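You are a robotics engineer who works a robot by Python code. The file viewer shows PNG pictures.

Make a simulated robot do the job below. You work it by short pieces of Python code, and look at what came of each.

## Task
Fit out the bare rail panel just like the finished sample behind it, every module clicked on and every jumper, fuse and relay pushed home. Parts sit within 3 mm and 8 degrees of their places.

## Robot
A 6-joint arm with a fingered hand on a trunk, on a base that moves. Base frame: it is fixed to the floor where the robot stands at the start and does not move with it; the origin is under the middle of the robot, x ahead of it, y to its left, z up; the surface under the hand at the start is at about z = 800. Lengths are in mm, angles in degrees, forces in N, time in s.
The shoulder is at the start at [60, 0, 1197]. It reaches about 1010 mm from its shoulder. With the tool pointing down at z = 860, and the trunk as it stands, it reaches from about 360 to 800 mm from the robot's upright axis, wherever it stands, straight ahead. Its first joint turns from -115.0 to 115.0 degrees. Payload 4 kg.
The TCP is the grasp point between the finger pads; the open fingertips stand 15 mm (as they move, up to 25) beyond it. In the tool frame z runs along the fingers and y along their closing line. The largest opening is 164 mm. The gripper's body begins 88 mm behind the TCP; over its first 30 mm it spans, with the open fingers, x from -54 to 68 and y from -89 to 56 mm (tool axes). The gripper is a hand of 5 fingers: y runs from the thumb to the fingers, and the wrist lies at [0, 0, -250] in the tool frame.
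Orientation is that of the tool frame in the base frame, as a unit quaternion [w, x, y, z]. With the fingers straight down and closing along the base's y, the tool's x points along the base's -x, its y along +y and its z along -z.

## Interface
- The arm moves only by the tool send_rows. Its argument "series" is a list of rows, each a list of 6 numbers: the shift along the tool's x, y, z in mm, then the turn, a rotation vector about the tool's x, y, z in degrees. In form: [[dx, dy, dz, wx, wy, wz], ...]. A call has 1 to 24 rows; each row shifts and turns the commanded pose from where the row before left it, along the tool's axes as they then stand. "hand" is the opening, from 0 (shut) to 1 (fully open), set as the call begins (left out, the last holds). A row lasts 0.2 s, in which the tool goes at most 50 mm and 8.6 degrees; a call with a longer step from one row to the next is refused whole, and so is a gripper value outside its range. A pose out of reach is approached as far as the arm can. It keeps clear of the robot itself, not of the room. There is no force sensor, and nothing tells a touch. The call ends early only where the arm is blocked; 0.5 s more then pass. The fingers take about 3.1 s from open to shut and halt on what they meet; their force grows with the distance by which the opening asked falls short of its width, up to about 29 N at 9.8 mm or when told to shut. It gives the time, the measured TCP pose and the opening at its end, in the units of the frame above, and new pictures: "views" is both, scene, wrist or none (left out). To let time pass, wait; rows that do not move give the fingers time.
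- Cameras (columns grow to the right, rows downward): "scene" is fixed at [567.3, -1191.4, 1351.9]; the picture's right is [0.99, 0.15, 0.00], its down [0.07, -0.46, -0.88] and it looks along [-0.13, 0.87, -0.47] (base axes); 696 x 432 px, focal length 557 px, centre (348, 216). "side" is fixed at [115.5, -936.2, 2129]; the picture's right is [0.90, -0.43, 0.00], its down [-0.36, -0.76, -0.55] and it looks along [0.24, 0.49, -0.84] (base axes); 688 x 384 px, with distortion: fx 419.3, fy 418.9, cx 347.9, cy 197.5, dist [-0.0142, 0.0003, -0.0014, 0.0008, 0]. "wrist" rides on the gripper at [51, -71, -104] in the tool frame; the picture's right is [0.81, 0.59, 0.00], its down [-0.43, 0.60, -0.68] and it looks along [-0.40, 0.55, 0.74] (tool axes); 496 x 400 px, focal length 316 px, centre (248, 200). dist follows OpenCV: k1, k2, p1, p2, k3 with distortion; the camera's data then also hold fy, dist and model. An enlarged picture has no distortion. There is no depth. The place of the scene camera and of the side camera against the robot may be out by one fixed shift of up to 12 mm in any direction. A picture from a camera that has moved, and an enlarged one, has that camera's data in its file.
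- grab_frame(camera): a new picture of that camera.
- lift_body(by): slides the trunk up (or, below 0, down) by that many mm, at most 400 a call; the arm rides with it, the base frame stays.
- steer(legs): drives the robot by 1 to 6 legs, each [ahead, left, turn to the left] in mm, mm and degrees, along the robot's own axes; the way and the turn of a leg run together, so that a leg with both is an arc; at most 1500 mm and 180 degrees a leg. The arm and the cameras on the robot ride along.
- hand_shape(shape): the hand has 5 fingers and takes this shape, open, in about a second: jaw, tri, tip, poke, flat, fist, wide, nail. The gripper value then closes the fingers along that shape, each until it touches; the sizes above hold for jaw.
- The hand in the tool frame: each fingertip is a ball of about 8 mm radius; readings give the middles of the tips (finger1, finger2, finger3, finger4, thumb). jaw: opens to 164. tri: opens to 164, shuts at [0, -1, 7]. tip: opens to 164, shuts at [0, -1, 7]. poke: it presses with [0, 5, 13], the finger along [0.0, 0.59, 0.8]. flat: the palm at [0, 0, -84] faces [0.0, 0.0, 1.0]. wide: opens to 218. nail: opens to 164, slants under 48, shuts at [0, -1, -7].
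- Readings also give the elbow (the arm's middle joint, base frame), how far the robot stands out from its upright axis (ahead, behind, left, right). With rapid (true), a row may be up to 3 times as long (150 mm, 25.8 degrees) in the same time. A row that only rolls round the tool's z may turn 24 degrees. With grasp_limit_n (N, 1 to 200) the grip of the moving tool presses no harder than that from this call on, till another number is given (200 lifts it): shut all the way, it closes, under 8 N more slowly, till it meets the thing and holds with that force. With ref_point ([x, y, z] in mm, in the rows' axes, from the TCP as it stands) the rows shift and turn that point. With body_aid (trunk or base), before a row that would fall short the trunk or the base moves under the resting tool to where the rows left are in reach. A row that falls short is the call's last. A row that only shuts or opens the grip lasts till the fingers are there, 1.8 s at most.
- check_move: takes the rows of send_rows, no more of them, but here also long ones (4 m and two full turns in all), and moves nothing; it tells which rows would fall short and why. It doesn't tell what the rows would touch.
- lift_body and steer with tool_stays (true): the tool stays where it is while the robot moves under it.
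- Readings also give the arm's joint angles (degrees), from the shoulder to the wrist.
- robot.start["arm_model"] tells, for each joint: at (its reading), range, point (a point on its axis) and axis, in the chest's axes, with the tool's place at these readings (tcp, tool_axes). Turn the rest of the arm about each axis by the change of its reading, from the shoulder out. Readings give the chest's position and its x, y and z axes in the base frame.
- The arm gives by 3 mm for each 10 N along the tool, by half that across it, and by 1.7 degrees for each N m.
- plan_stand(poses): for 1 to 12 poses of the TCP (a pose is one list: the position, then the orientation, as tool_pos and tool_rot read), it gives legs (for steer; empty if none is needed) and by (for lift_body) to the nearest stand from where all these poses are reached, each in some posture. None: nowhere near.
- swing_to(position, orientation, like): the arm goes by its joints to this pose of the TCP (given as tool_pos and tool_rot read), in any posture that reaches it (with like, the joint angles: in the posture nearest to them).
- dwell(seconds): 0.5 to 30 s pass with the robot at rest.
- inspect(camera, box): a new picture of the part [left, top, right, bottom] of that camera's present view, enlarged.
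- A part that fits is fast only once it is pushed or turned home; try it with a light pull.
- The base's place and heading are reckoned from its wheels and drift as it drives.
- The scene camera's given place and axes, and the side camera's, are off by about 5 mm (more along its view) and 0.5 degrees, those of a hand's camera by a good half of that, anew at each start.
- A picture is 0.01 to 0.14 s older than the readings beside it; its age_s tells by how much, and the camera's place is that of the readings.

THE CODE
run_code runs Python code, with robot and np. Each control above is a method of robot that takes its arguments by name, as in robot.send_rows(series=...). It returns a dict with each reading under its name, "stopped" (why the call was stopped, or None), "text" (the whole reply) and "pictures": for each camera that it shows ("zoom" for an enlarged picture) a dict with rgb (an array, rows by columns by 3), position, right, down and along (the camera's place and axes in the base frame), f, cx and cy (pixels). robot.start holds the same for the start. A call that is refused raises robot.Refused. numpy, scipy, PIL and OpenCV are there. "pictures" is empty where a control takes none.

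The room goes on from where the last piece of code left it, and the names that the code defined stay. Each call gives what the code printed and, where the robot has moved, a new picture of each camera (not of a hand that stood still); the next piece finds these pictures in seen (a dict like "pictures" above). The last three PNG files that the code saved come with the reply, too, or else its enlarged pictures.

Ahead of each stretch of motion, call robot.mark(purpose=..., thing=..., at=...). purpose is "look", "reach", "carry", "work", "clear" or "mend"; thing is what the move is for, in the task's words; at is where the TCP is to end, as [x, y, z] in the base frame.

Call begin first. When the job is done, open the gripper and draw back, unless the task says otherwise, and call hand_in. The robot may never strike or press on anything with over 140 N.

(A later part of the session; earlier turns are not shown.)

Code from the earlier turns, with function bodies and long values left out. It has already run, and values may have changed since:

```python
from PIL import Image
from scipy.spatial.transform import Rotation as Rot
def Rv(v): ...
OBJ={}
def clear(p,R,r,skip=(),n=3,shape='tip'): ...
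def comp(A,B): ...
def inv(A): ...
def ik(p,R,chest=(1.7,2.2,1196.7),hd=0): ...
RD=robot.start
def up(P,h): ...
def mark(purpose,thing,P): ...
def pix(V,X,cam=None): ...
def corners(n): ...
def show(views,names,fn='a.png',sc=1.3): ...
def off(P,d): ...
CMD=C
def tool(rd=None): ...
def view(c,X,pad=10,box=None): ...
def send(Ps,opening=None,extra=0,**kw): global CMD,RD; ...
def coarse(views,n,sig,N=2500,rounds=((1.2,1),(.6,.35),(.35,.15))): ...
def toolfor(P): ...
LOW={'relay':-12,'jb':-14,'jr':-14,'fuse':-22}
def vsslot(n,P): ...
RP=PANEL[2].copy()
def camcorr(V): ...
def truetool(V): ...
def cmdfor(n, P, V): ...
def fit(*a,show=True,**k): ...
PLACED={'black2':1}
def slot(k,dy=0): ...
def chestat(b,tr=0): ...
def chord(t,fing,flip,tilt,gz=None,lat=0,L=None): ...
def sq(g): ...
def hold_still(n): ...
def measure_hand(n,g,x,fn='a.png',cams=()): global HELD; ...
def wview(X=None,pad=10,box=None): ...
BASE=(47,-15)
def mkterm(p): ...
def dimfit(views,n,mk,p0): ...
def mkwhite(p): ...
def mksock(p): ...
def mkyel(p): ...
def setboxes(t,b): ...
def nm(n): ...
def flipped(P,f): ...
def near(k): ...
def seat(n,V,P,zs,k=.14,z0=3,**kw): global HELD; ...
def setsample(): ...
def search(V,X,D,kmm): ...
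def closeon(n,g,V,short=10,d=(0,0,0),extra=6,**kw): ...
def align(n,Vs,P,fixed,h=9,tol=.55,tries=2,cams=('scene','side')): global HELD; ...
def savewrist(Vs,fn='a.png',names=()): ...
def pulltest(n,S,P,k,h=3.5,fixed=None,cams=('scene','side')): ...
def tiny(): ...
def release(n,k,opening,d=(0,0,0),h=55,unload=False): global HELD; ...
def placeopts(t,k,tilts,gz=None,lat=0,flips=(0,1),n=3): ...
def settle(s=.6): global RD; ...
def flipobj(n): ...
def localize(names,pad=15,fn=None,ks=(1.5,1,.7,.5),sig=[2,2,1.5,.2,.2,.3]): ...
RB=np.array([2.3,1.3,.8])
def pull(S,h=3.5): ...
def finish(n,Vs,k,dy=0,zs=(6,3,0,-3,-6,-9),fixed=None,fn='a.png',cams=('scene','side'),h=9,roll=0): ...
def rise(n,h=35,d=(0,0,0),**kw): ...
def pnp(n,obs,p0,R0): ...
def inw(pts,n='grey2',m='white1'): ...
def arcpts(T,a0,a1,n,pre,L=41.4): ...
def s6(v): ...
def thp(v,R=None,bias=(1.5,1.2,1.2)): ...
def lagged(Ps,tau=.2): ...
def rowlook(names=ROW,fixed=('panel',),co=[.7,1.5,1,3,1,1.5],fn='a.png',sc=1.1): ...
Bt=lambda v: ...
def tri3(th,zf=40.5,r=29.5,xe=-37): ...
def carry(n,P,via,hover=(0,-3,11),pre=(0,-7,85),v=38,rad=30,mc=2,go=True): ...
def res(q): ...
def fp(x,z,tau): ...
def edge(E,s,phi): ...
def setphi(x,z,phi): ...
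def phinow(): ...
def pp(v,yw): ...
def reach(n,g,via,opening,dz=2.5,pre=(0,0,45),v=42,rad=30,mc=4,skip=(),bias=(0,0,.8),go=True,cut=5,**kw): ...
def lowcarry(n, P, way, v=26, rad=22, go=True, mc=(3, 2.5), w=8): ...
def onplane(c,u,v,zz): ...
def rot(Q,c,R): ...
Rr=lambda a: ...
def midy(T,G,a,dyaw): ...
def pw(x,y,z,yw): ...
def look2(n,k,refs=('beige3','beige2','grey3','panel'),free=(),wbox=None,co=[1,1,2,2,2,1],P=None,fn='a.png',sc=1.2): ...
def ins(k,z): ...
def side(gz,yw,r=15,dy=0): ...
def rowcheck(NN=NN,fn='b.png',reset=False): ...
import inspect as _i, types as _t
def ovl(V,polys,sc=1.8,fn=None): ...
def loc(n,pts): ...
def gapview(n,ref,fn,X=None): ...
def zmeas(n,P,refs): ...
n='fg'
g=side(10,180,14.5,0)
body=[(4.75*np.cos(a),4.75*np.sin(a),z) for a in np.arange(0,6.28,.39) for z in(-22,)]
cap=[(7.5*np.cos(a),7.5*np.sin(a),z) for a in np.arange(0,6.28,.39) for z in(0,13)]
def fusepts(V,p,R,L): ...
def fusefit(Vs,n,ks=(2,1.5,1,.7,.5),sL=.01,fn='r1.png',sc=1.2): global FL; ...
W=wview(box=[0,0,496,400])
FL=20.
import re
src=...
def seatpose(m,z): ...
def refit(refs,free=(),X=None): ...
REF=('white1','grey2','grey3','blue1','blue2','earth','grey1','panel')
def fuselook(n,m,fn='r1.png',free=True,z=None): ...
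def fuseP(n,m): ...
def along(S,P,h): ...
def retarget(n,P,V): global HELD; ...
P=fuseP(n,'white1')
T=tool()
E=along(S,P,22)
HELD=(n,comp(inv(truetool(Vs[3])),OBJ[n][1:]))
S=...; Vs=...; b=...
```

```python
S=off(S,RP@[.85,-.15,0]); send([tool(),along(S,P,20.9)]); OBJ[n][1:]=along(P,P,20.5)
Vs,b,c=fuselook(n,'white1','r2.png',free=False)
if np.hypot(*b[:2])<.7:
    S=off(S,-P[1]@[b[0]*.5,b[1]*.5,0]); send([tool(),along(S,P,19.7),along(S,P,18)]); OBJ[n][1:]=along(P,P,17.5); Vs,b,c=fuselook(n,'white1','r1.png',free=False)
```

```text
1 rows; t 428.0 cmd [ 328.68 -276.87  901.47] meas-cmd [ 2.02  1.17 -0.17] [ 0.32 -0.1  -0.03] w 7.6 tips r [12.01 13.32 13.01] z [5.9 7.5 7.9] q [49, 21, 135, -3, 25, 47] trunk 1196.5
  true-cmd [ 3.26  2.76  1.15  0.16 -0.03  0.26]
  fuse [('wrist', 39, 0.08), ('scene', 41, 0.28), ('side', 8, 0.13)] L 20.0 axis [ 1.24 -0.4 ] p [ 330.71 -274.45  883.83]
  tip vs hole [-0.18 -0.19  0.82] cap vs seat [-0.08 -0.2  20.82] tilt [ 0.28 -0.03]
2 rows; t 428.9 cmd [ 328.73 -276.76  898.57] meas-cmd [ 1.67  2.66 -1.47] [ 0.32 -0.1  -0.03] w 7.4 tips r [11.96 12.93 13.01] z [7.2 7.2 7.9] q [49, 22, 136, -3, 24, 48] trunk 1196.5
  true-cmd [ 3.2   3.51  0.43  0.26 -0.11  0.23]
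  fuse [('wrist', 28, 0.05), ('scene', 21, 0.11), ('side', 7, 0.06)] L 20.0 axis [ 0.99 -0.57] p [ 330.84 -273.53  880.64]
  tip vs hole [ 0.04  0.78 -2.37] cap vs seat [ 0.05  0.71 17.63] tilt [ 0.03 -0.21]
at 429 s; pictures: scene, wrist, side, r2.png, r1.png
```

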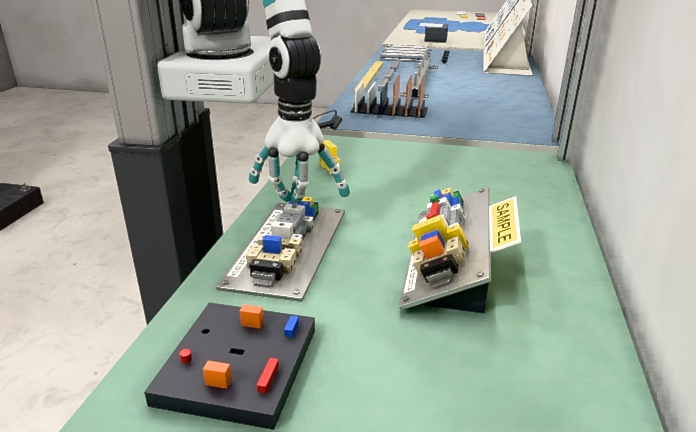

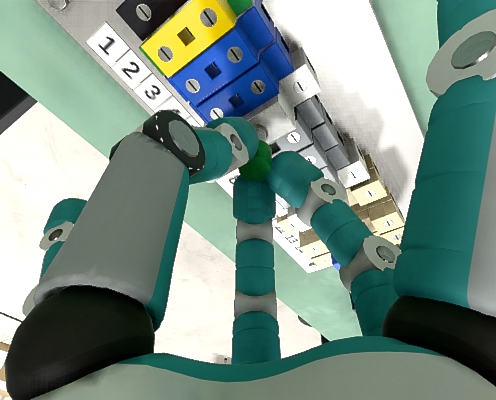

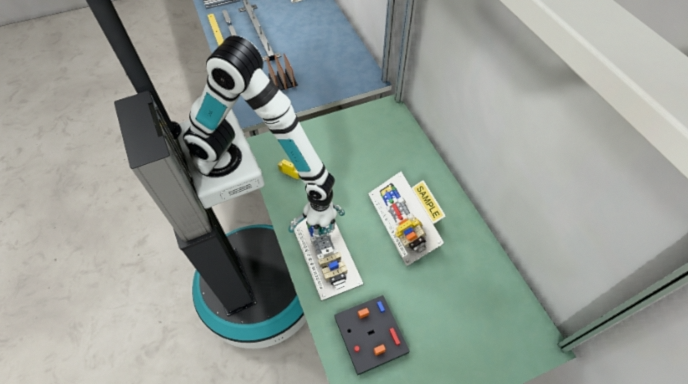

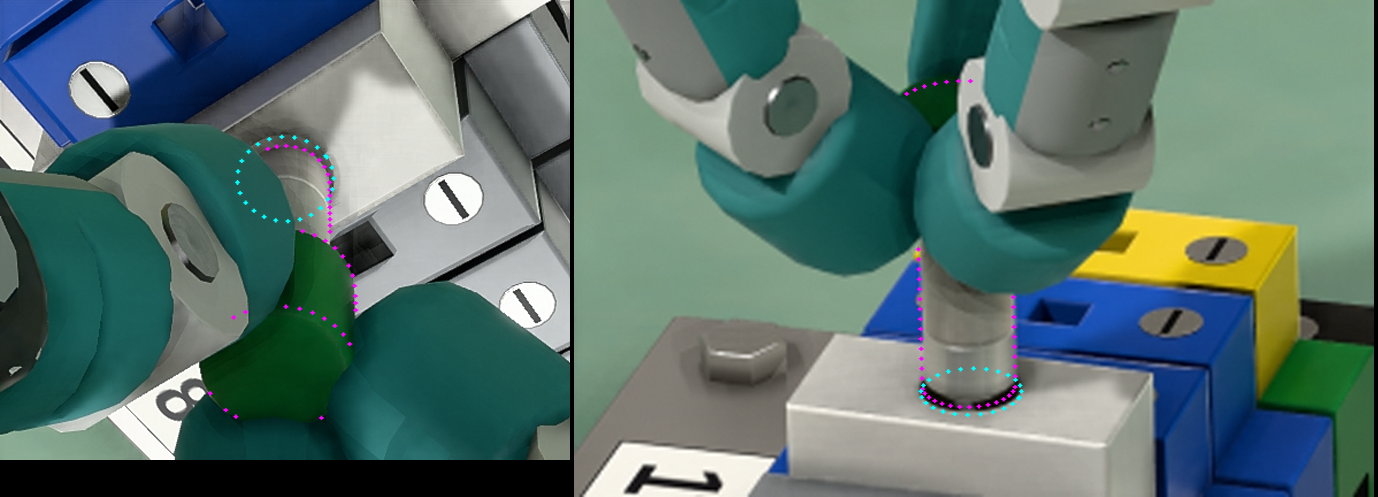

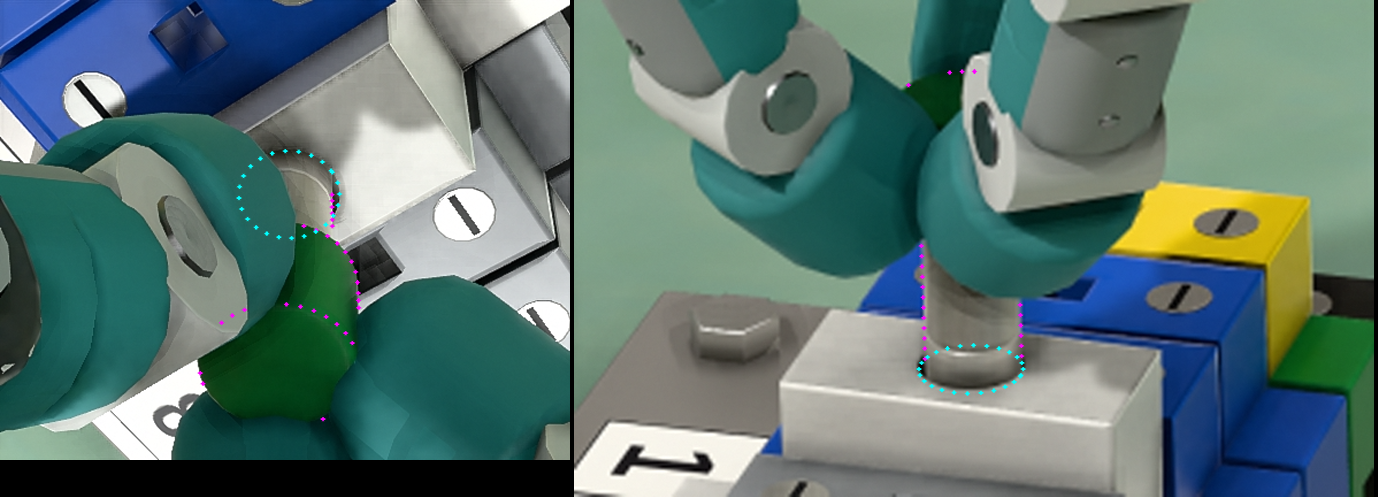

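```python
S=off(S,RP@[0,-.5,0]); send([tool()]+[along(S,P,h) for h in (15,11,7.5)]); OBJ[n][1:]=along(P,P,7); Vs,b,c=fuselook(n,'white1',None,free=False)
send(hold_still(2),opening=22,grasp_limit_n=20); HELD=None
def capfit(n,m,fn='r1.png',hs=np.arange(-1,9,.5)):
    Vs=refit(REF,(),np.vstack([loc(m,[(-9,-9,54),(9,9,54),(-9,9,75),(9,-9,75)])])); P_=seatpose(m,54); best=[]
    for h in hs:
        sc=0
        for V in Vs[:2]:
            p=P_[0]+P_[1][:,2]*h; Pl,Dl=fusepts(V,p,P_[1],FL); k=Pl[:,2]>=0
            if k.sum()>3:
                X=p+Pl[k,:3]@P_[1].T; u,nn,s,ok,w=search(V,X,Dl[k]@P_[1].T,.8); r=((pix(V,X)-u)*nn).sum(1)/s; sc+=(ok*w*np.exp(-(r/.4)**2)).sum()
        best.append((sc,h))
    h=max(best)[1]; OBJ[n][1:]=[P_[0]+P_[1][:,2]*h,P_[1]]; fusefit(Vs[:3],n,ks=(.8,.5),fn=fn,sc=1.15); print('  cap vs seat',P_[1].T@(OBJ[n][1]-P_[0]),'scan',h); return Vs
Vs=capfit(n,'white1','r2.png')
```

```text
3 rows; t 430.0 cmd [ 328.53 -277.18  888.07] meas-cmd [1.77 3.18 0.13] [ 0.32 -0.22 -0.03] w 7.4 tips r [11.96 12.93 12.2 ] z [7.2 7.2 7.2] q [49, 23, 135, -4, 23, 48] trunk 1196.5
  true-cmd [ 2.62  3.87  0.98  0.28 -0.13  0.14]
  fuse [('wrist', 17, 0.06), ('scene', 4, 0.08), ('side', 7, 0.06)] L 20.0 axis [ 0.2  -1.53] p [ 330.19 -273.66  870.64]
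  tip vs hole [ -0.16   0.89 -12.37] cap vs seat [-0.43  0.48  7.62] tilt [-0.76 -1.17]
2 rows; t 431.7 cmd [ 328.53 -277.18  888.07] meas-cmd [1.67 3.58 0.03] [ 0.32 -0.1  -0.03] w 22.2 tips r [19.19 18.7  19.2 ] z [6.1 7.5 7.2] q [49, 23, 135, -4, 23, 48] trunk 1196.5
  true-cmd [ 2.46  4.3   0.66  0.29 -0.09  0.19]
  fuse [('wrist', 56, 0.1), ('scene', 24, 0.14), ('side', 26, 0.12)] L 20.0 axis [ 1.38 -0.66] p [ 330.33 -273.77  862.86]
  cap vs seat [-0.15  0.33 -0.16] scan 0.0
at 432 s; pictures: scene, wrist, side, r2.png
```

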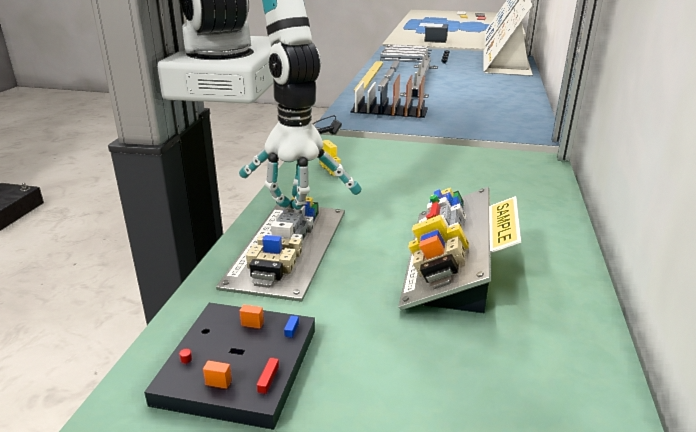

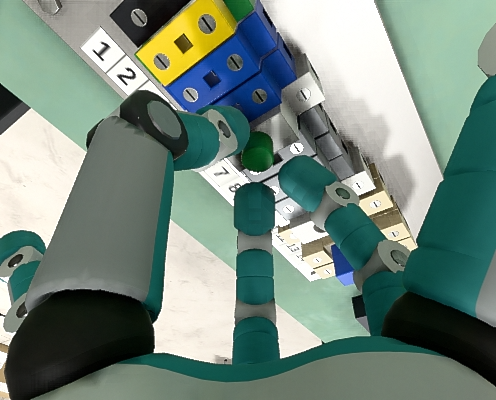

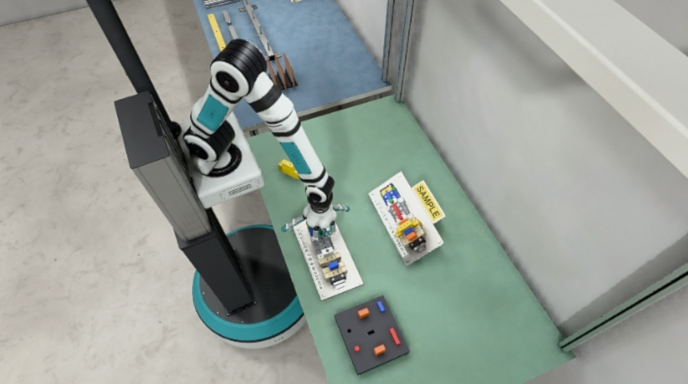

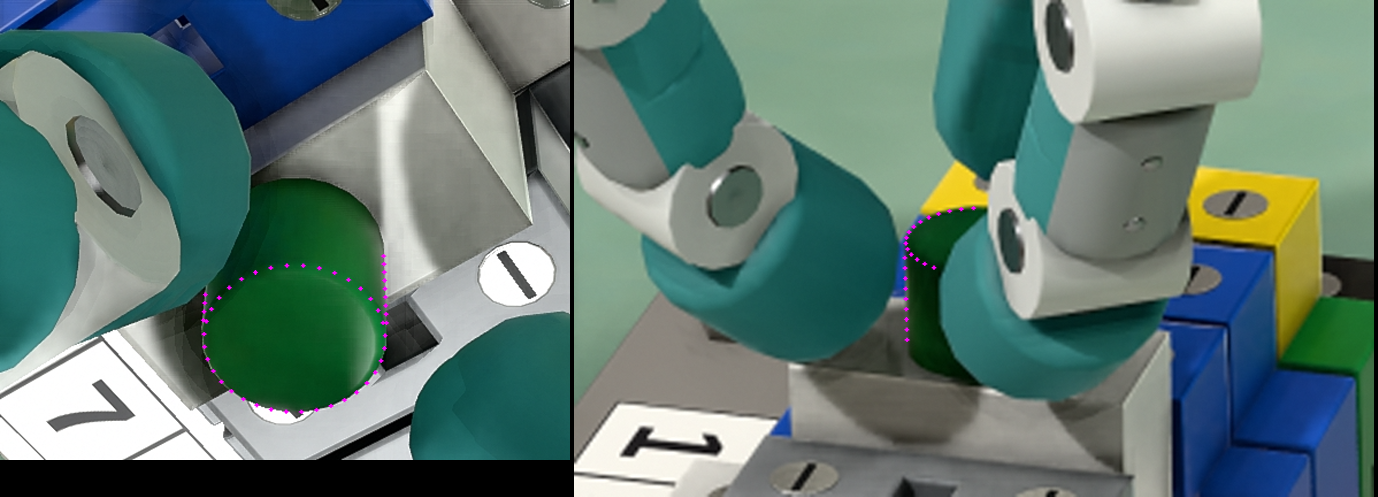

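```python
PLACED['fg']=5; Tt=truetool(Vs[3]); e=Tt[0]-tool()[0]
F=(OBJ[n][1]+OBJ[n][2][:,2]*13+[0,0,16]-e,tool()[1]); print(F[0],tool()[0]); mark('work',nm(n),F)
send([tool(),up(F,2),up(F,4)]); send(hold_still(1),opening=3,grasp_limit_n=20); print(RD['fingertips'])
send([tool()]+[up(F,h) for h in (1,-2,-5.5,-8.5)]); print(RD['fingertips'])
Vs=refit(REF,(),loc(n,cap)); print('true tool over cap top',truetool(Vs[3])[0]-OBJ[n][1]-OBJ[n][2][:,2]*13); show(Vs[:2],[n,'white1'],'r1.png',1.1)
```

```text
[ 328.17 -278.23  891.2 ] [ 328.53 -277.18  888.07]
2 rows; t 432.5 cmd [ 328.17 -278.23  895.2 ] meas-cmd [ 1.13  0.93 -0.7 ] [ 0.32 -0.1  -0.03] w 22.1 tips r [19.19 18.7  19.2 ] z [6.1 7.5 7.2] q [49, 22, 135, -3, 24, 47] trunk 1196.5
1 rows; t 433.8 cmd [ 328.17 -278.23  895.2 ] meas-cmd [ 1.13  0.93 -0.8 ] [ 0.32 -0.1  -0.03] w 0.1 tips r [7.07 7.29 5.33] z [11.2  9.3  5.5] q [49, 22, 135, -3, 24, 47] trunk 1196.5
[[111.6, -36.2, -11.6], [5.1, 4.9, 11.2], [-6.1, 4.0, 9.3], [-110.3, -35.4, -10.4], [0.6, -5.3, 5.5]]
4 rows; t 435.1 cmd [ 328.17 -278.23  882.7 ] meas-cmd [ 1.13 -0.07  9.2 ] [-0.03 -0.21 -0.02] w 0.1 tips r [5.5  7.06 3.51] z [9.6 9.5 5.6] q [49, 23, 135, -3, 23, 47] trunk 1197.2
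[[91.4, -28.8, 3.9], [4.9, 2.5, 9.6], [-5.6, 4.3, 9.5], [-90.4, -29.9, 4.1], [0.2, -3.5, 5.6]]
  true-cmd [ 2.93  2.4   9.74 -0.02 -0.22  0.26]
true tool over cap top [ 0.47 -1.9  16.58]
at 435 s; pictures: scene, wrist, side, r1.png
```

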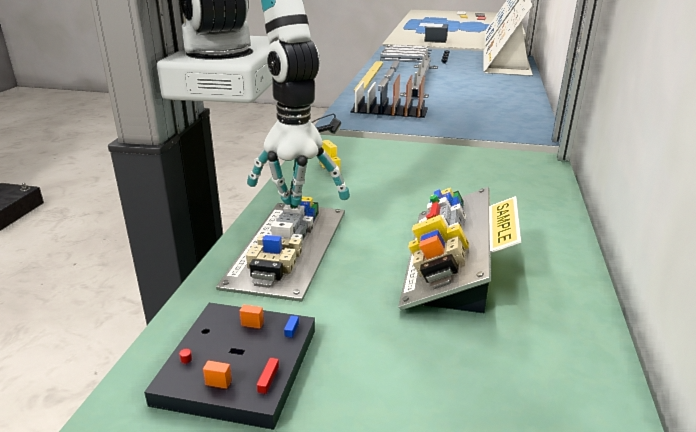

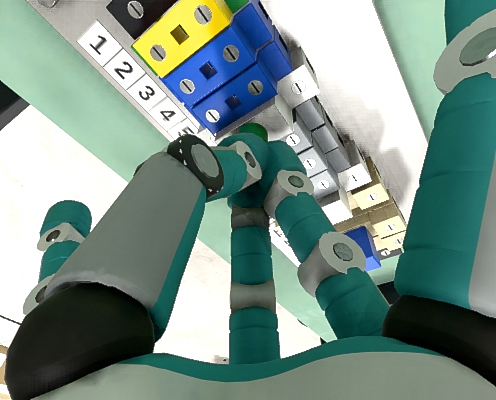

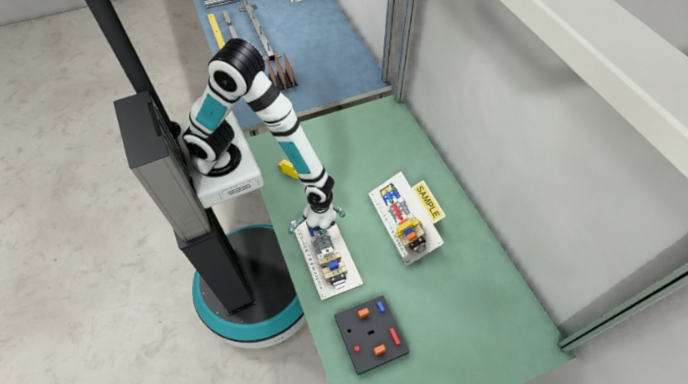

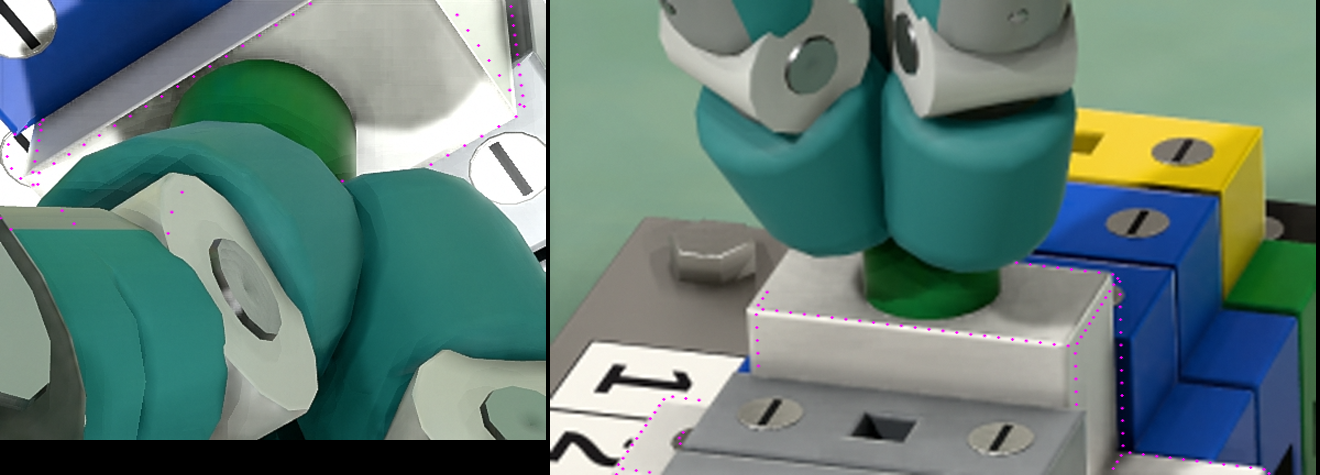

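```python
send([tool(),up(F,-2),up(F,4)]); send([tool(),up(F,4),up(F,4),up(F,0),up(F,-7),up(F,-11.5)],opening=22)
Vs=refit(REF,('white1',),loc('white1',[(-9,-9,54),(9,9,54),(-9,9,75),(9,-9,75)])); vsslot('white1',slot(5)); Vs=capfit(n,'white1',None)
G=comp((OBJ[n][1],RP),g[:2]); e=G[0]-truetool(Vs[3])[0]; print(e); T=off(tool(),e)
send([tool(),T],opening=8,extra=5,grasp_limit_n=1); print(RD['fingertips'])
Vs=capfit(n,'white1','r2.png')
```

```text
2 rows; t 436.0 cmd [ 328.17 -278.23  895.2 ] meas-cmd [ 1.63  2.63 -0.9 ] [ 0.32  0.01 -0.03] w 0.1 tips r [6.46 7.06 3.51] z [10.2  9.5  5.6] q [49, 22, 135, -3, 24, 47] trunk 1197.3
5 rows; t 438.2 cmd [ 328.17 -278.23  879.7 ] meas-cmd [ 0.23  1.13 -1.  ] [ 0.32 -0.1  -0.03] w 20.7 tips r [18.4  18.64 19.4 ] z [7.5 7.3 7.5] q [49, 25, 135, -4, 22, 48] trunk 1197.5
  true-cmd [ 2.6   2.93 -0.26  0.15  0.    0.31]
   white1 vs place [-0.2  -0.46 -0.56] [-0.28  0.22  0.28]
  true-cmd [ 2.56  2.94 -0.28  0.1  -0.02  0.28]
  fuse [('wrist', 45, 0.09), ('scene', 24, 0.16), ('side', 25, 0.12)] L 20.0 axis [ 0.58 -0.84] p [ 329.55 -273.13  862.41]
  cap vs seat [-0.12  0.74 -0.43] scan 0.0
[-1.18  2.16 -0.  ]
6 rows; t 439.5 cmd [ 326.99 -276.07  879.69] meas-cmd [-0.59  0.77 -3.19] [ 0.21  0.01 -0.03] w 15.0 tips r [15.88 14.26 15.2 ] z [7.  6.6 6.3] q [49, 25, 135, -4, 21, 48] trunk 1197.5
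[[109.3, -36.9, -8.2], [9.8, 12.5, 7.0], [-8.3, 11.6, 6.6], [-108.4, -35.4, -7.5], [-0.1, -15.2, 6.3]]
  true-cmd [ 2.56  2.39 -0.44  0.19 -0.01  0.2 ]
  fuse [('wrist', 40, 0.06), ('scene', 19, 0.2), ('side', 24, 0.13)] L 20.0 axis [ 1.19 -0.29] p [ 328.94 -274.16  863.33]
  cap vs seat [-0.67 -0.32  0.49] scan 0.5
at 440 s; pictures: scene, wrist, side, r2.png
```

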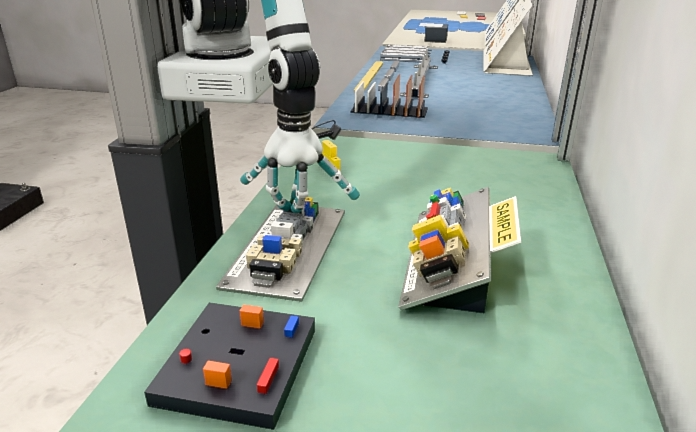

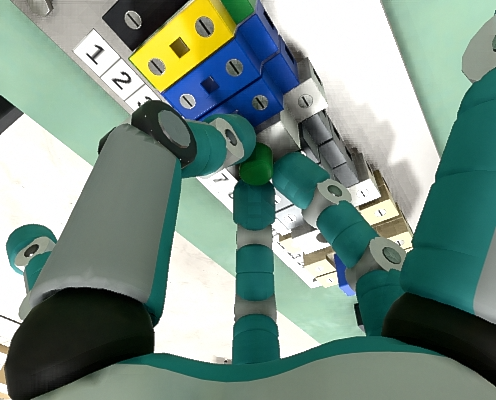

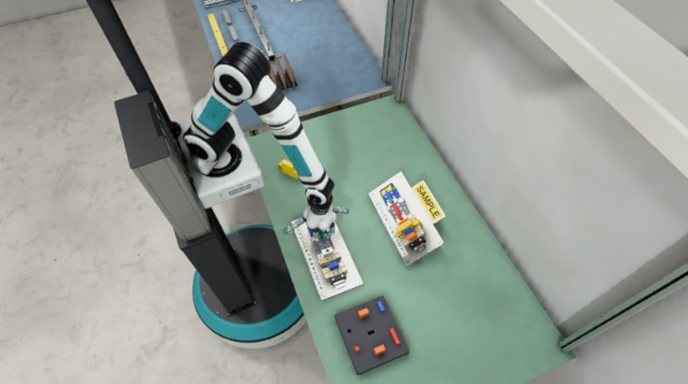

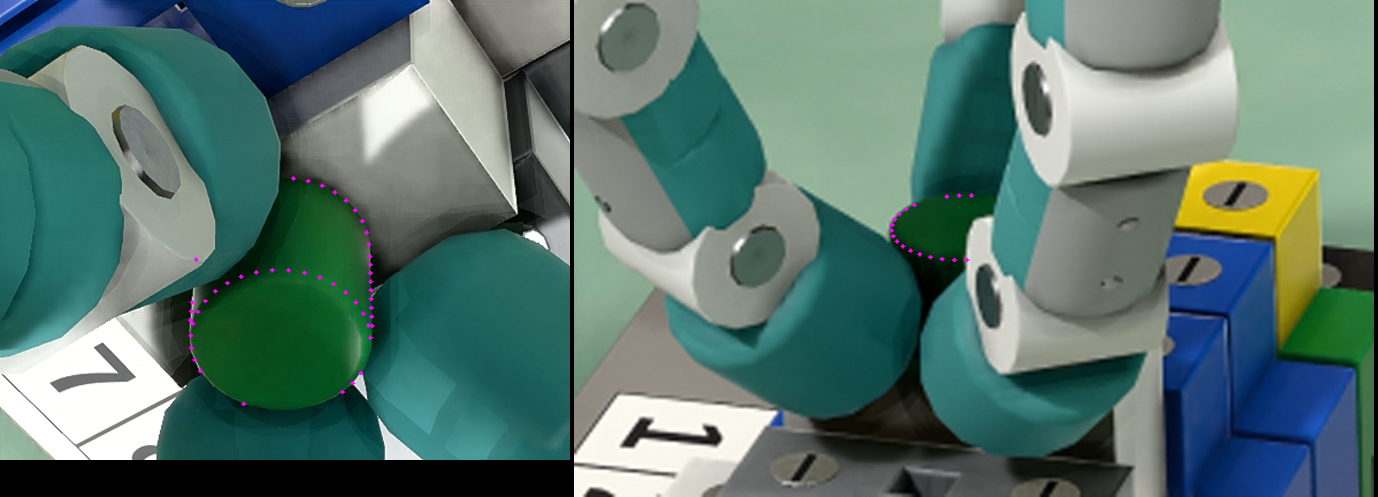

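```python
Xb=loc('white1',[(-9,-9,54),(9,9,54),(-9,9,75),(9,-9,75)]); V0=view('scene',Xb,8); W0=robot.inspect(camera='wrist',box=[200,100,320,200])['pictures']['zoom']['rgb']
T=tool(); send([T,T,up(T,1.5),up(T,4)]); print(RD['fingertips'])
Vs=capfit(n,'white1',None); V1=view('scene',Xb,8); W1=robot.inspect(camera='wrist',box=[200,100,320,200])['pictures']['zoom']['rgb']
Image.fromarray(np.hstack([V0['rgb'],V1['rgb']])).save('r1.png'); Image.fromarray(np.hstack([W0,W1])).save('r2.png')
```

```text
3 rows; t 440.6 cmd [ 326.99 -276.07  883.69] meas-cmd [ 2.11  0.97 -1.09] [ 0.21  0.01 -0.03] w 14.5 tips r [14.59 14.26 15.2 ] z [6.6 6.6 6.3] q [49, 24, 135, -4, 22, 48] trunk 1197.5
[[109.3, -36.9, -8.2], [8.0, 12.2, 6.6], [-8.3, 11.6, 6.6], [-108.9, -34.6, -7.3], [-0.1, -15.2, 6.3]]
  true-cmd [ 3.6   2.   -0.56  0.09 -0.04  0.28]
  fuse [('wrist', 41, 0.06), ('scene', 16, 0.17), ('side', 22, 0.12)] L 20.0 axis [ 1.2  -0.84] p [ 329.64 -274.24  867.09]
  cap vs seat [ 0.01 -0.39  4.25] scan 4.0
at 441 s; pictures: scene, wrist, side, r1.png, r2.png
```

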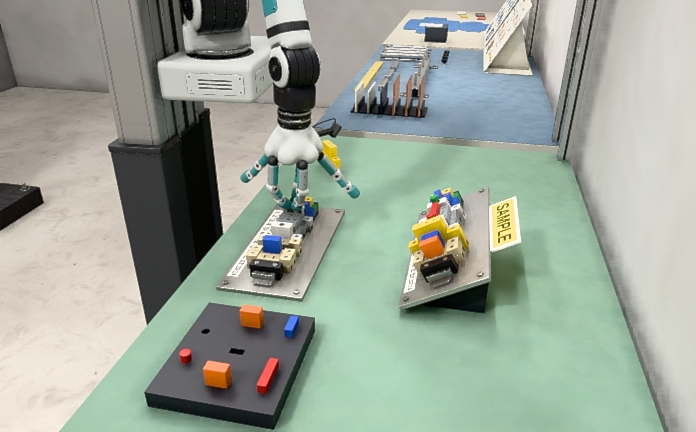

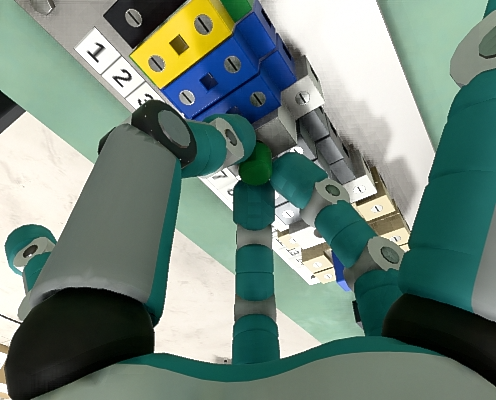

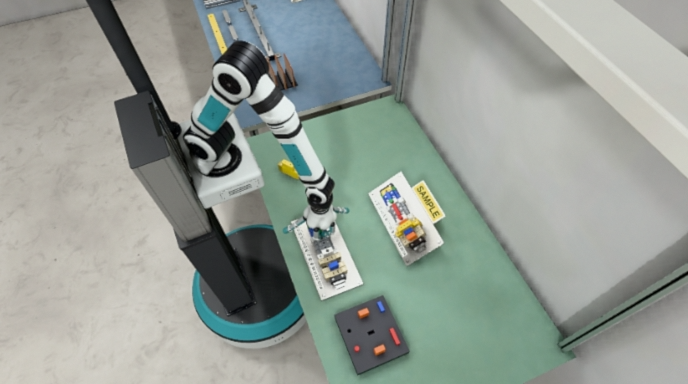

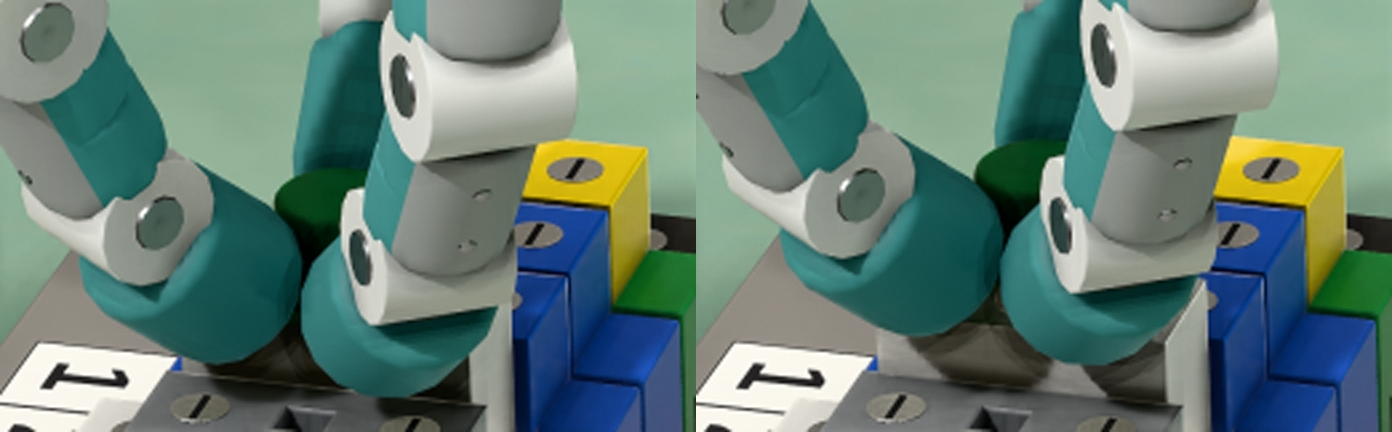

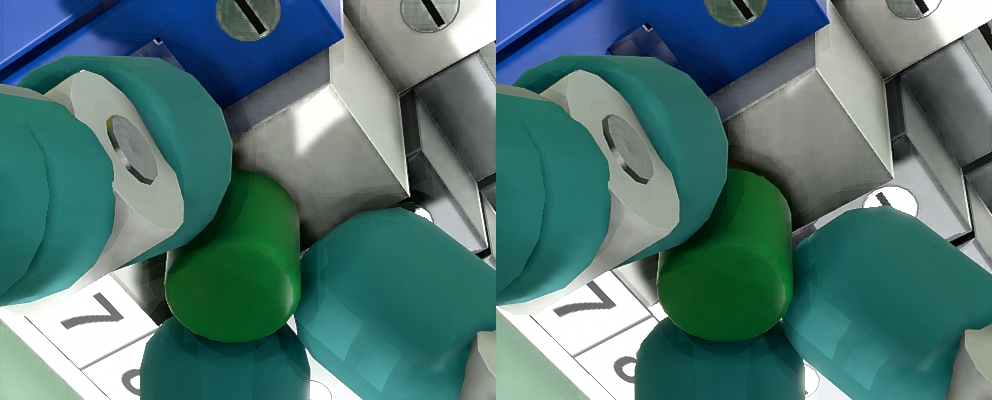

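```python
import linecache
print(closeon.__code__.co_filename, fusefit.__code__.co_filename)
keys=[k for k in linecache.cache if k.startswith(closeon.__code__.co_filename[:5])]; print(len(keys),keys[:3],keys[-3:])
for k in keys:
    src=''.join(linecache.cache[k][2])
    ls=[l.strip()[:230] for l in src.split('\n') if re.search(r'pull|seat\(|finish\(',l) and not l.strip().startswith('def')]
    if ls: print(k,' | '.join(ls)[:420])
```

```text
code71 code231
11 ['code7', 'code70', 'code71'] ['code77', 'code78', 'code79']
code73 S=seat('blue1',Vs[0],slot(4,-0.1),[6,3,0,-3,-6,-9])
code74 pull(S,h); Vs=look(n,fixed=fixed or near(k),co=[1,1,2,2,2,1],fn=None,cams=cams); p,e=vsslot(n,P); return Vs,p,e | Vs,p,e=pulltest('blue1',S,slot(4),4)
at 441 s; pictures: none, as the robot has not moved
```

```python
keys=sorted([k for k in linecache.cache if re.fullmatch(r'code\d+',k)],key=lambda k:int(k[4:]))
mark('work',nm(n),G); T0=T
send([tool(),tool(),tool(),up(T0,1.5),up(T0,-2),up(T0,-5),up(T0,-7)],opening=0,grasp_limit_n=22); print(RD['fingertips'])
Vs=capfit(n,'white1','r1.png')
n2='o2'; 
for tl in (0,3,5):
    g2=chord('relay',3,0,tl,22); G2=comp(OBJ[n2][1:],g2[:2]); Pp=comp(seatpose('beige2',30),g2[:2])
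    print(tl,'r',g2[2],'pick',clear(*G2,g2[2]+6,[n2],2),ik(*G2,chestat(BASE)),'place',clear(*off(Pp,[0,0,-1]),sq(g2),[n2],3),ik(*Pp,chestat(BASE)))
```

```text
6 rows; t 442.5 cmd [ 326.99 -276.07  872.69] meas-cmd [ 2.21 -0.13  5.11] [-0.04 -0.44 -0.14] w 14.9 tips r [11.19 11.89 12.3 ] z [5.  4.3 4.9] q [49, 25, 135, -4, 21, 48] trunk 1197.6
[[91.0, -30.0, 3.5], [7.5, 8.3, 5.0], [-8.0, 8.8, 4.3], [-93.6, -30.9, 2.1], [0.0, -12.3, 4.9]]
  true-cmd [ 4.05  1.24  5.24 -0.06 -0.4   0.14]
  fuse [('wrist', 17, 0.05), ('scene', 4, 0.03), ('side', 7, 0.07)] L 20.0 axis [1.01 0.03] p [ 329.78 -274.46  863.78]
  cap vs seat [ 0.18 -0.58  0.93] scan 0.5
0 r 24.185068349106206 pick [(2.5, 'o1', 'f4'), (13.4, 'tray', 'f2t')] (array([72., 75., 42., -0., 63., 94.]), 0.0) place [(-5.3, 'white2', 'f4'), (0.2, 'grey1', 'f4'), (2.9, 'rb', 'tht')] (array([ 63.,  37., 115.,   2.,  30., 101.]), 0.0)
3 r 24.185068349106206 pick [(8.3, 'o1', 'f4'), (11.7, 'tray', 'f2t')] (array([72., 80., 33.,  1., 70., 93.]), 0.0) place [(-2.3, 'white2', 'f4'), (2.9, 'rb', 'tht'), (4.7, 'grey1', 'f4')] (array([ 64.,  38., 112.,   4.,  33.,  98.]), 0.0)
5 r 24.185068349106206 pick [(10.5, 'tray', 'f2t'), (12.2, 'o1', 'f4')] (array([73., 84., 24.,  2., 76., 92.]), 0.0) place [(0.2, 'white2', 'f4'), (2.8, 'rb', 'tht'), (6.4, 'beige2', 'tht')] (array([ 65.,  39., 111.,   6.,  36.,  96.]), 0.0)
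at 442 s; pictures: scene, wrist, side, r1.png
```

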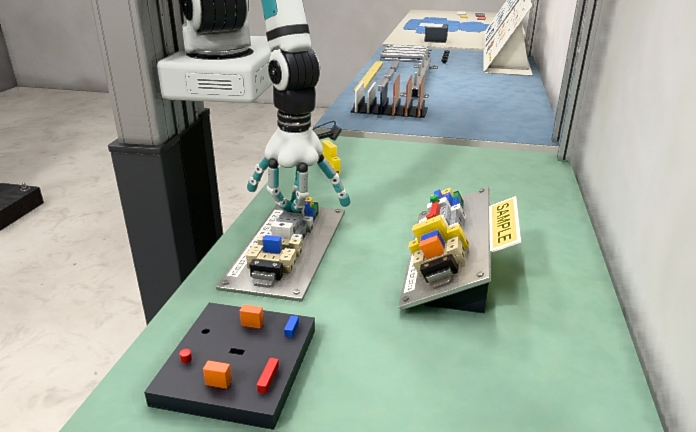

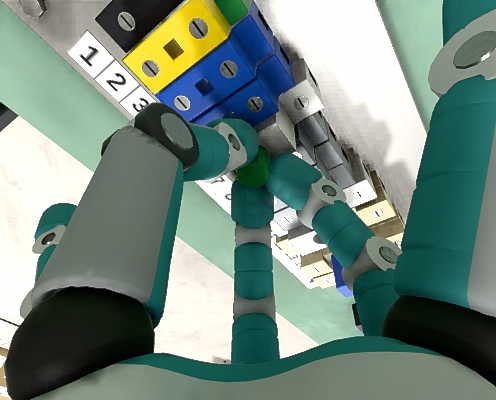

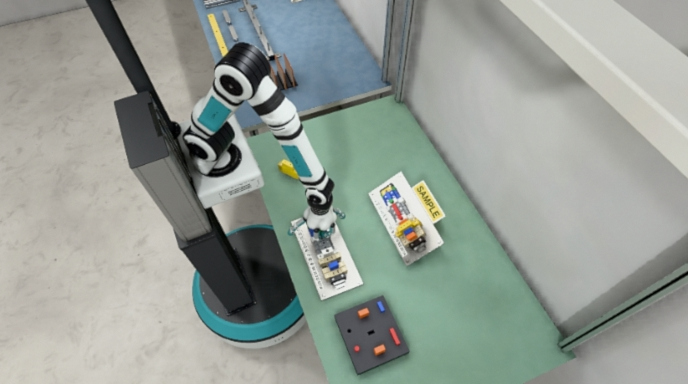

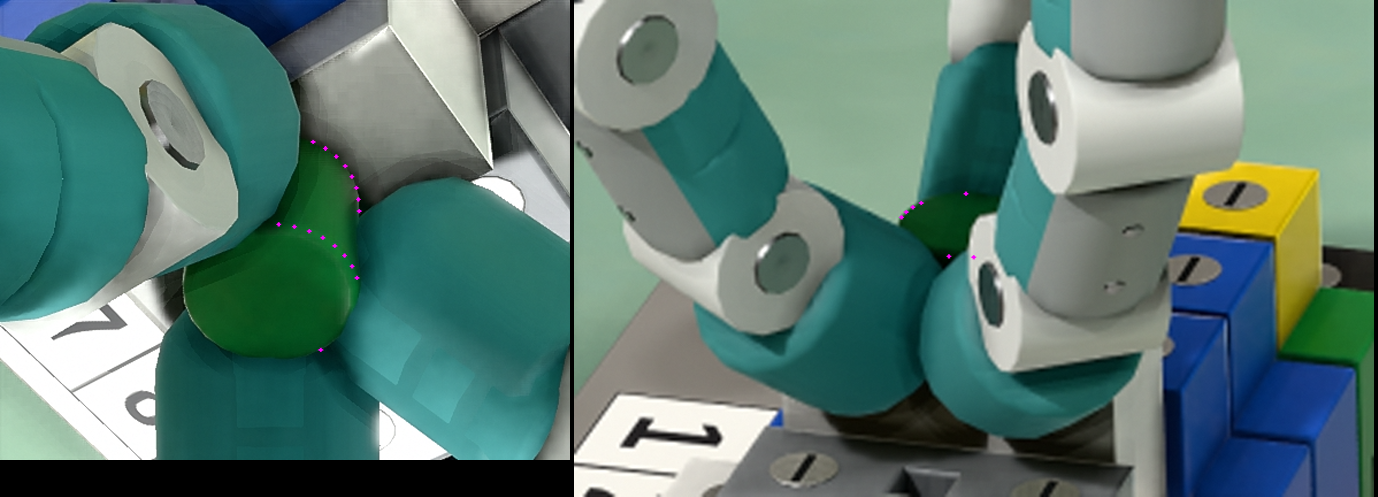

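```python
mark('clear',nm(n),up(T0,45)); send([tool(),up(T0,-3.5),up(T0,-1.5),up(T0,-1)],opening=25)
OBJ['fg'][1:]=list(seatpose('white1',54))
n='o2'; g=chord('relay',3,0,4.5,22.5)
G=reach(n,g,[(0,0,45),(330,-480,935,0),(333,-640,915,0)],45,dz=3,pre=(0,0,42),bias=(2.5,3,-.5),cut=6,mc=3); settle(.6)
V,x=localize(['o2','fr','jr','o1'],fn='r2.png')
```

```text
3 rows; t 443.6 cmd [ 326.99 -276.07  878.69] meas-cmd [1.41 0.67 0.01] [ 0.21  0.02 -0.14] w 25.7 tips r [15.54 16.88 17.71] z [4.8 4.6 4.9] q [49, 25, 135, -4, 22, 48] trunk 1195.9
15 hand [(15.0, 'tray', 'f2t', 28), (15.3, 'o1', 'f4', 28), (17.6, 'jr', 'tht', 28)] target [(5.4, 'o2', 'tht', 26)] q4 [-5, -3, -1, 0, 1, 2] q5 [22, 33, 43, 55, 73, 76] q6 [49, 51, 61, 75, 91, 92] ikerr 0.0
14 rows; t 447.6 cmd [ 330.28 -710.68  858.31] meas-cmd [ 1.62  1.48 -2.01] [ 0.15 -0.27 -0.07] w 44.2 tips r [31.06 30.74 31.1 ] z [6.  7.3 6. ] q [73, 82, 26, 1, 74, 92] trunk 1197.8
 resid [(wrist, o2, 137, 0.12), (wrist, fr, 28, 0.16), (wrist, jr, 131, 0.22), (wrist, o1, 73, 0.13)]
  true-cmd [ 4.99  1.69 -0.82  0.   -0.1  -0.06] yaw -3.8
at 448 s; pictures: scene, wrist, side, r2.png
```

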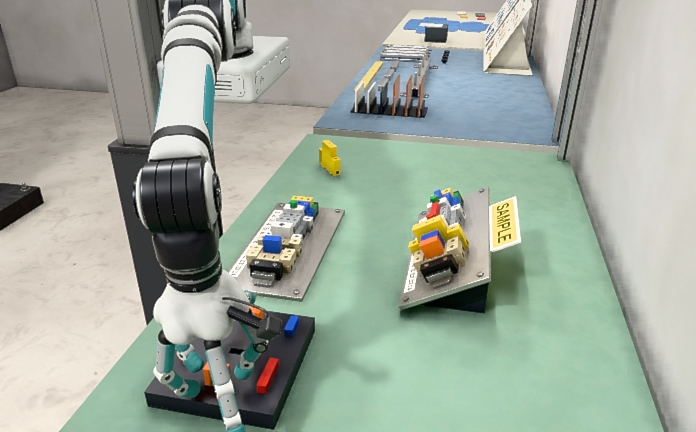

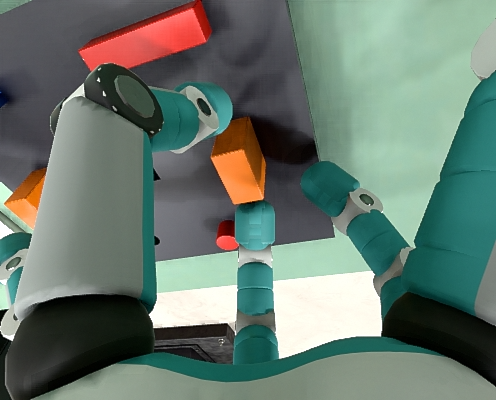

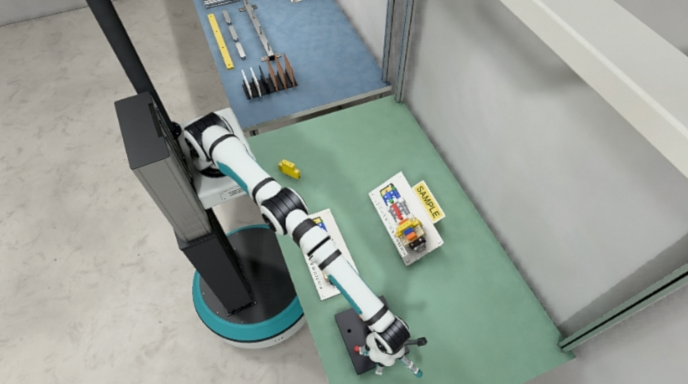

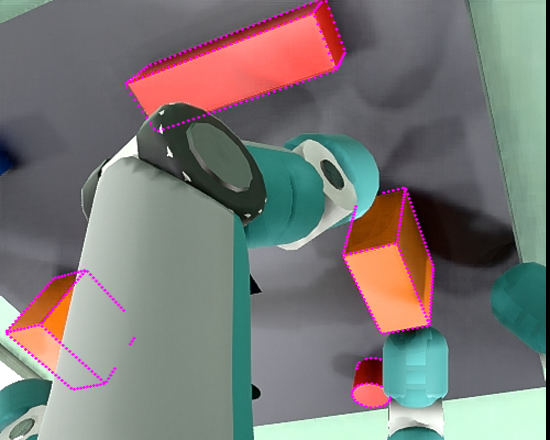

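```python
closeon(n,g,V,short=14,extra=4,grasp_limit_n=14); print(RD['fingertips'])
Vs=measure_hand(n,g,x,'r1.png',cams=('scene',)); print(OBJ[n])
```

```text
corr [-2.6   1.14 -2.68]
1 rows; t 448.7 cmd [ 327.76 -709.37  855.63] meas-cmd [ 1.04  2.47 -3.03] [ 0.15 -0.37  0.07] w 44.2 tips r [31.06 30.74 31.1 ] z [6.  7.3 6. ] q [73, 81, 29, 1, 73, 92] trunk 1197.7
5 rows; t 450.6 cmd [ 327.76 -709.37  855.63] meas-cmd [ 1.54  2.67 -2.83] [ 0.15 -0.37  0.07] w 25.0 tips r [11.51 23.27 17.3 ] z [1.6 6.4 6. ] q [73, 81, 29, 1, 73, 92] trunk 1197.8
[[94.0, -30.9, 3.5], [7.3, 8.9, 1.6], [-11.9, 20.0, 6.4], [-93.9, -29.2, 3.0], [0.0, -17.3, 6.0]]
 resid [(wrist, o2, 87, 0.08), (scene, o2, 5, 0.21)]
  in hand vs plan: shift [-2.94 -1.98 -0.03] turn [-0.43  1.54  1.75]
['relay', array([ 329.64, -701.6 ,  825.9 ]), array([[ 1.  ,  0.04,  0.03],
       [-0.04,  1.  ,  0.01],
       [-0.03, -0.01,  1.  ]])]
at 451 s; pictures: scene, wrist, side, r1.png
```

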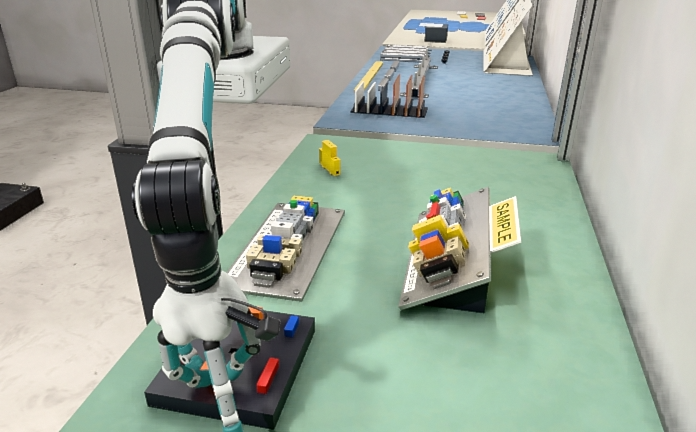

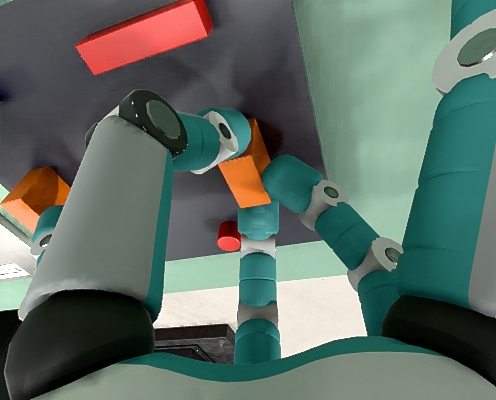

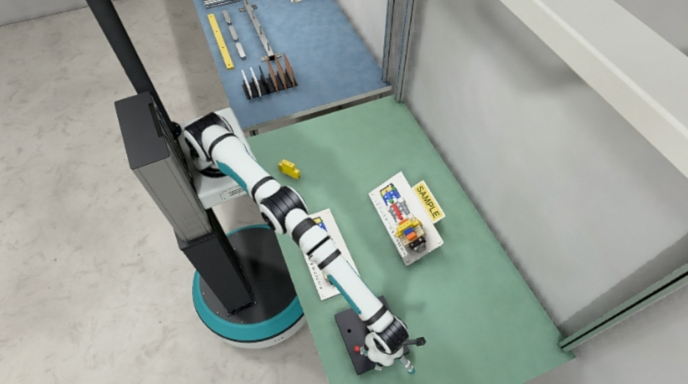

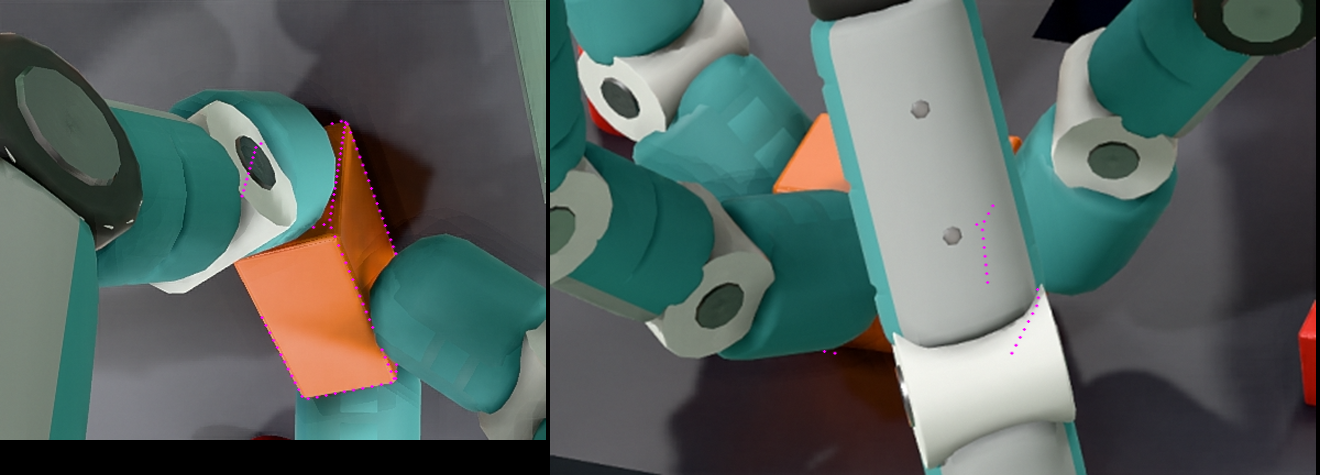

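```python
T=tool(); mark('carry',nm(n),off(toolfor(ins(13,30)),-RB))
send([T]+[up(T,h) for h in (0.5,3,8,15,26,40,52,56)],grasp_limit_n=12.5); settle(.5); print(RD['fingertips'])
W=wview(box=[0,0,496,400]); fit([W],{},['o1','jr','fr'],camsig=[2,2,2,.12,.12,.12],ks=(3,2.5,2,1.2,.7),show='r'); x=camcorr(W); print(x)
OBJ[n][1:]=comp(truetool(W),HELD[1])
def heldlook(n,W,fn='r1.png',co=[2,2,2,5,3,3],cams=('scene','side')):
    global HELD
    Wz=wview(corners(n),8); Wz['cam']=W['cam']; Vs=[Wz]+[view(c,corners(n),12) for c in cams]
    coarse(Vs,n,co,N=6000); fit(Vs,{n:[2,2,2,4,2,2]},ks=(1,.7,.5),show='r'); HELD=(n,comp(inv(truetool(W)),OBJ[n][1:])); print('  ',OBJ[n][1],Rot.from_matrix(RP.T@OBJ[n][2]).as_euler('xyz',degrees=True))
    if fn: show(Vs[:2],[n],fn,1.1)
    return Vs
Vs=heldlook(n,W,'r2.png')
```

```text
8 rows; t 452.7 cmd [ 327.76 -709.37  911.63] meas-cmd [ 1.64 -0.43 -0.83] [ 0.15 -0.37  0.07] w 23.7 tips r [11.32 22.44 18.62] z [2.5 8.3 6.4] q [73, 75, 32, 1, 76, 92] trunk 1197.8
[[89.2, -28.8, 4.7], [4.9, 10.2, 2.5], [-13.4, 18.0, 8.3], [-90.4, -28.8, 4.9], [-0.9, -18.6, 6.4]]
 resid [(wrist, o1, 82, 0.48), (wrist, jr, 7, 0.9), (wrist, fr, 12, 0.92)]
[-0.15  0.81  0.64 -0.01 -0.01  0.01]
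 resid [(wrist, o2, 79, 0.07), (scene, o2, 6, 0.14)]
   [ 325.42 -701.63  884.22] [ 0.55 -0.49 -2.83]
at 453 s; pictures: scene, wrist, side, r2.png
```

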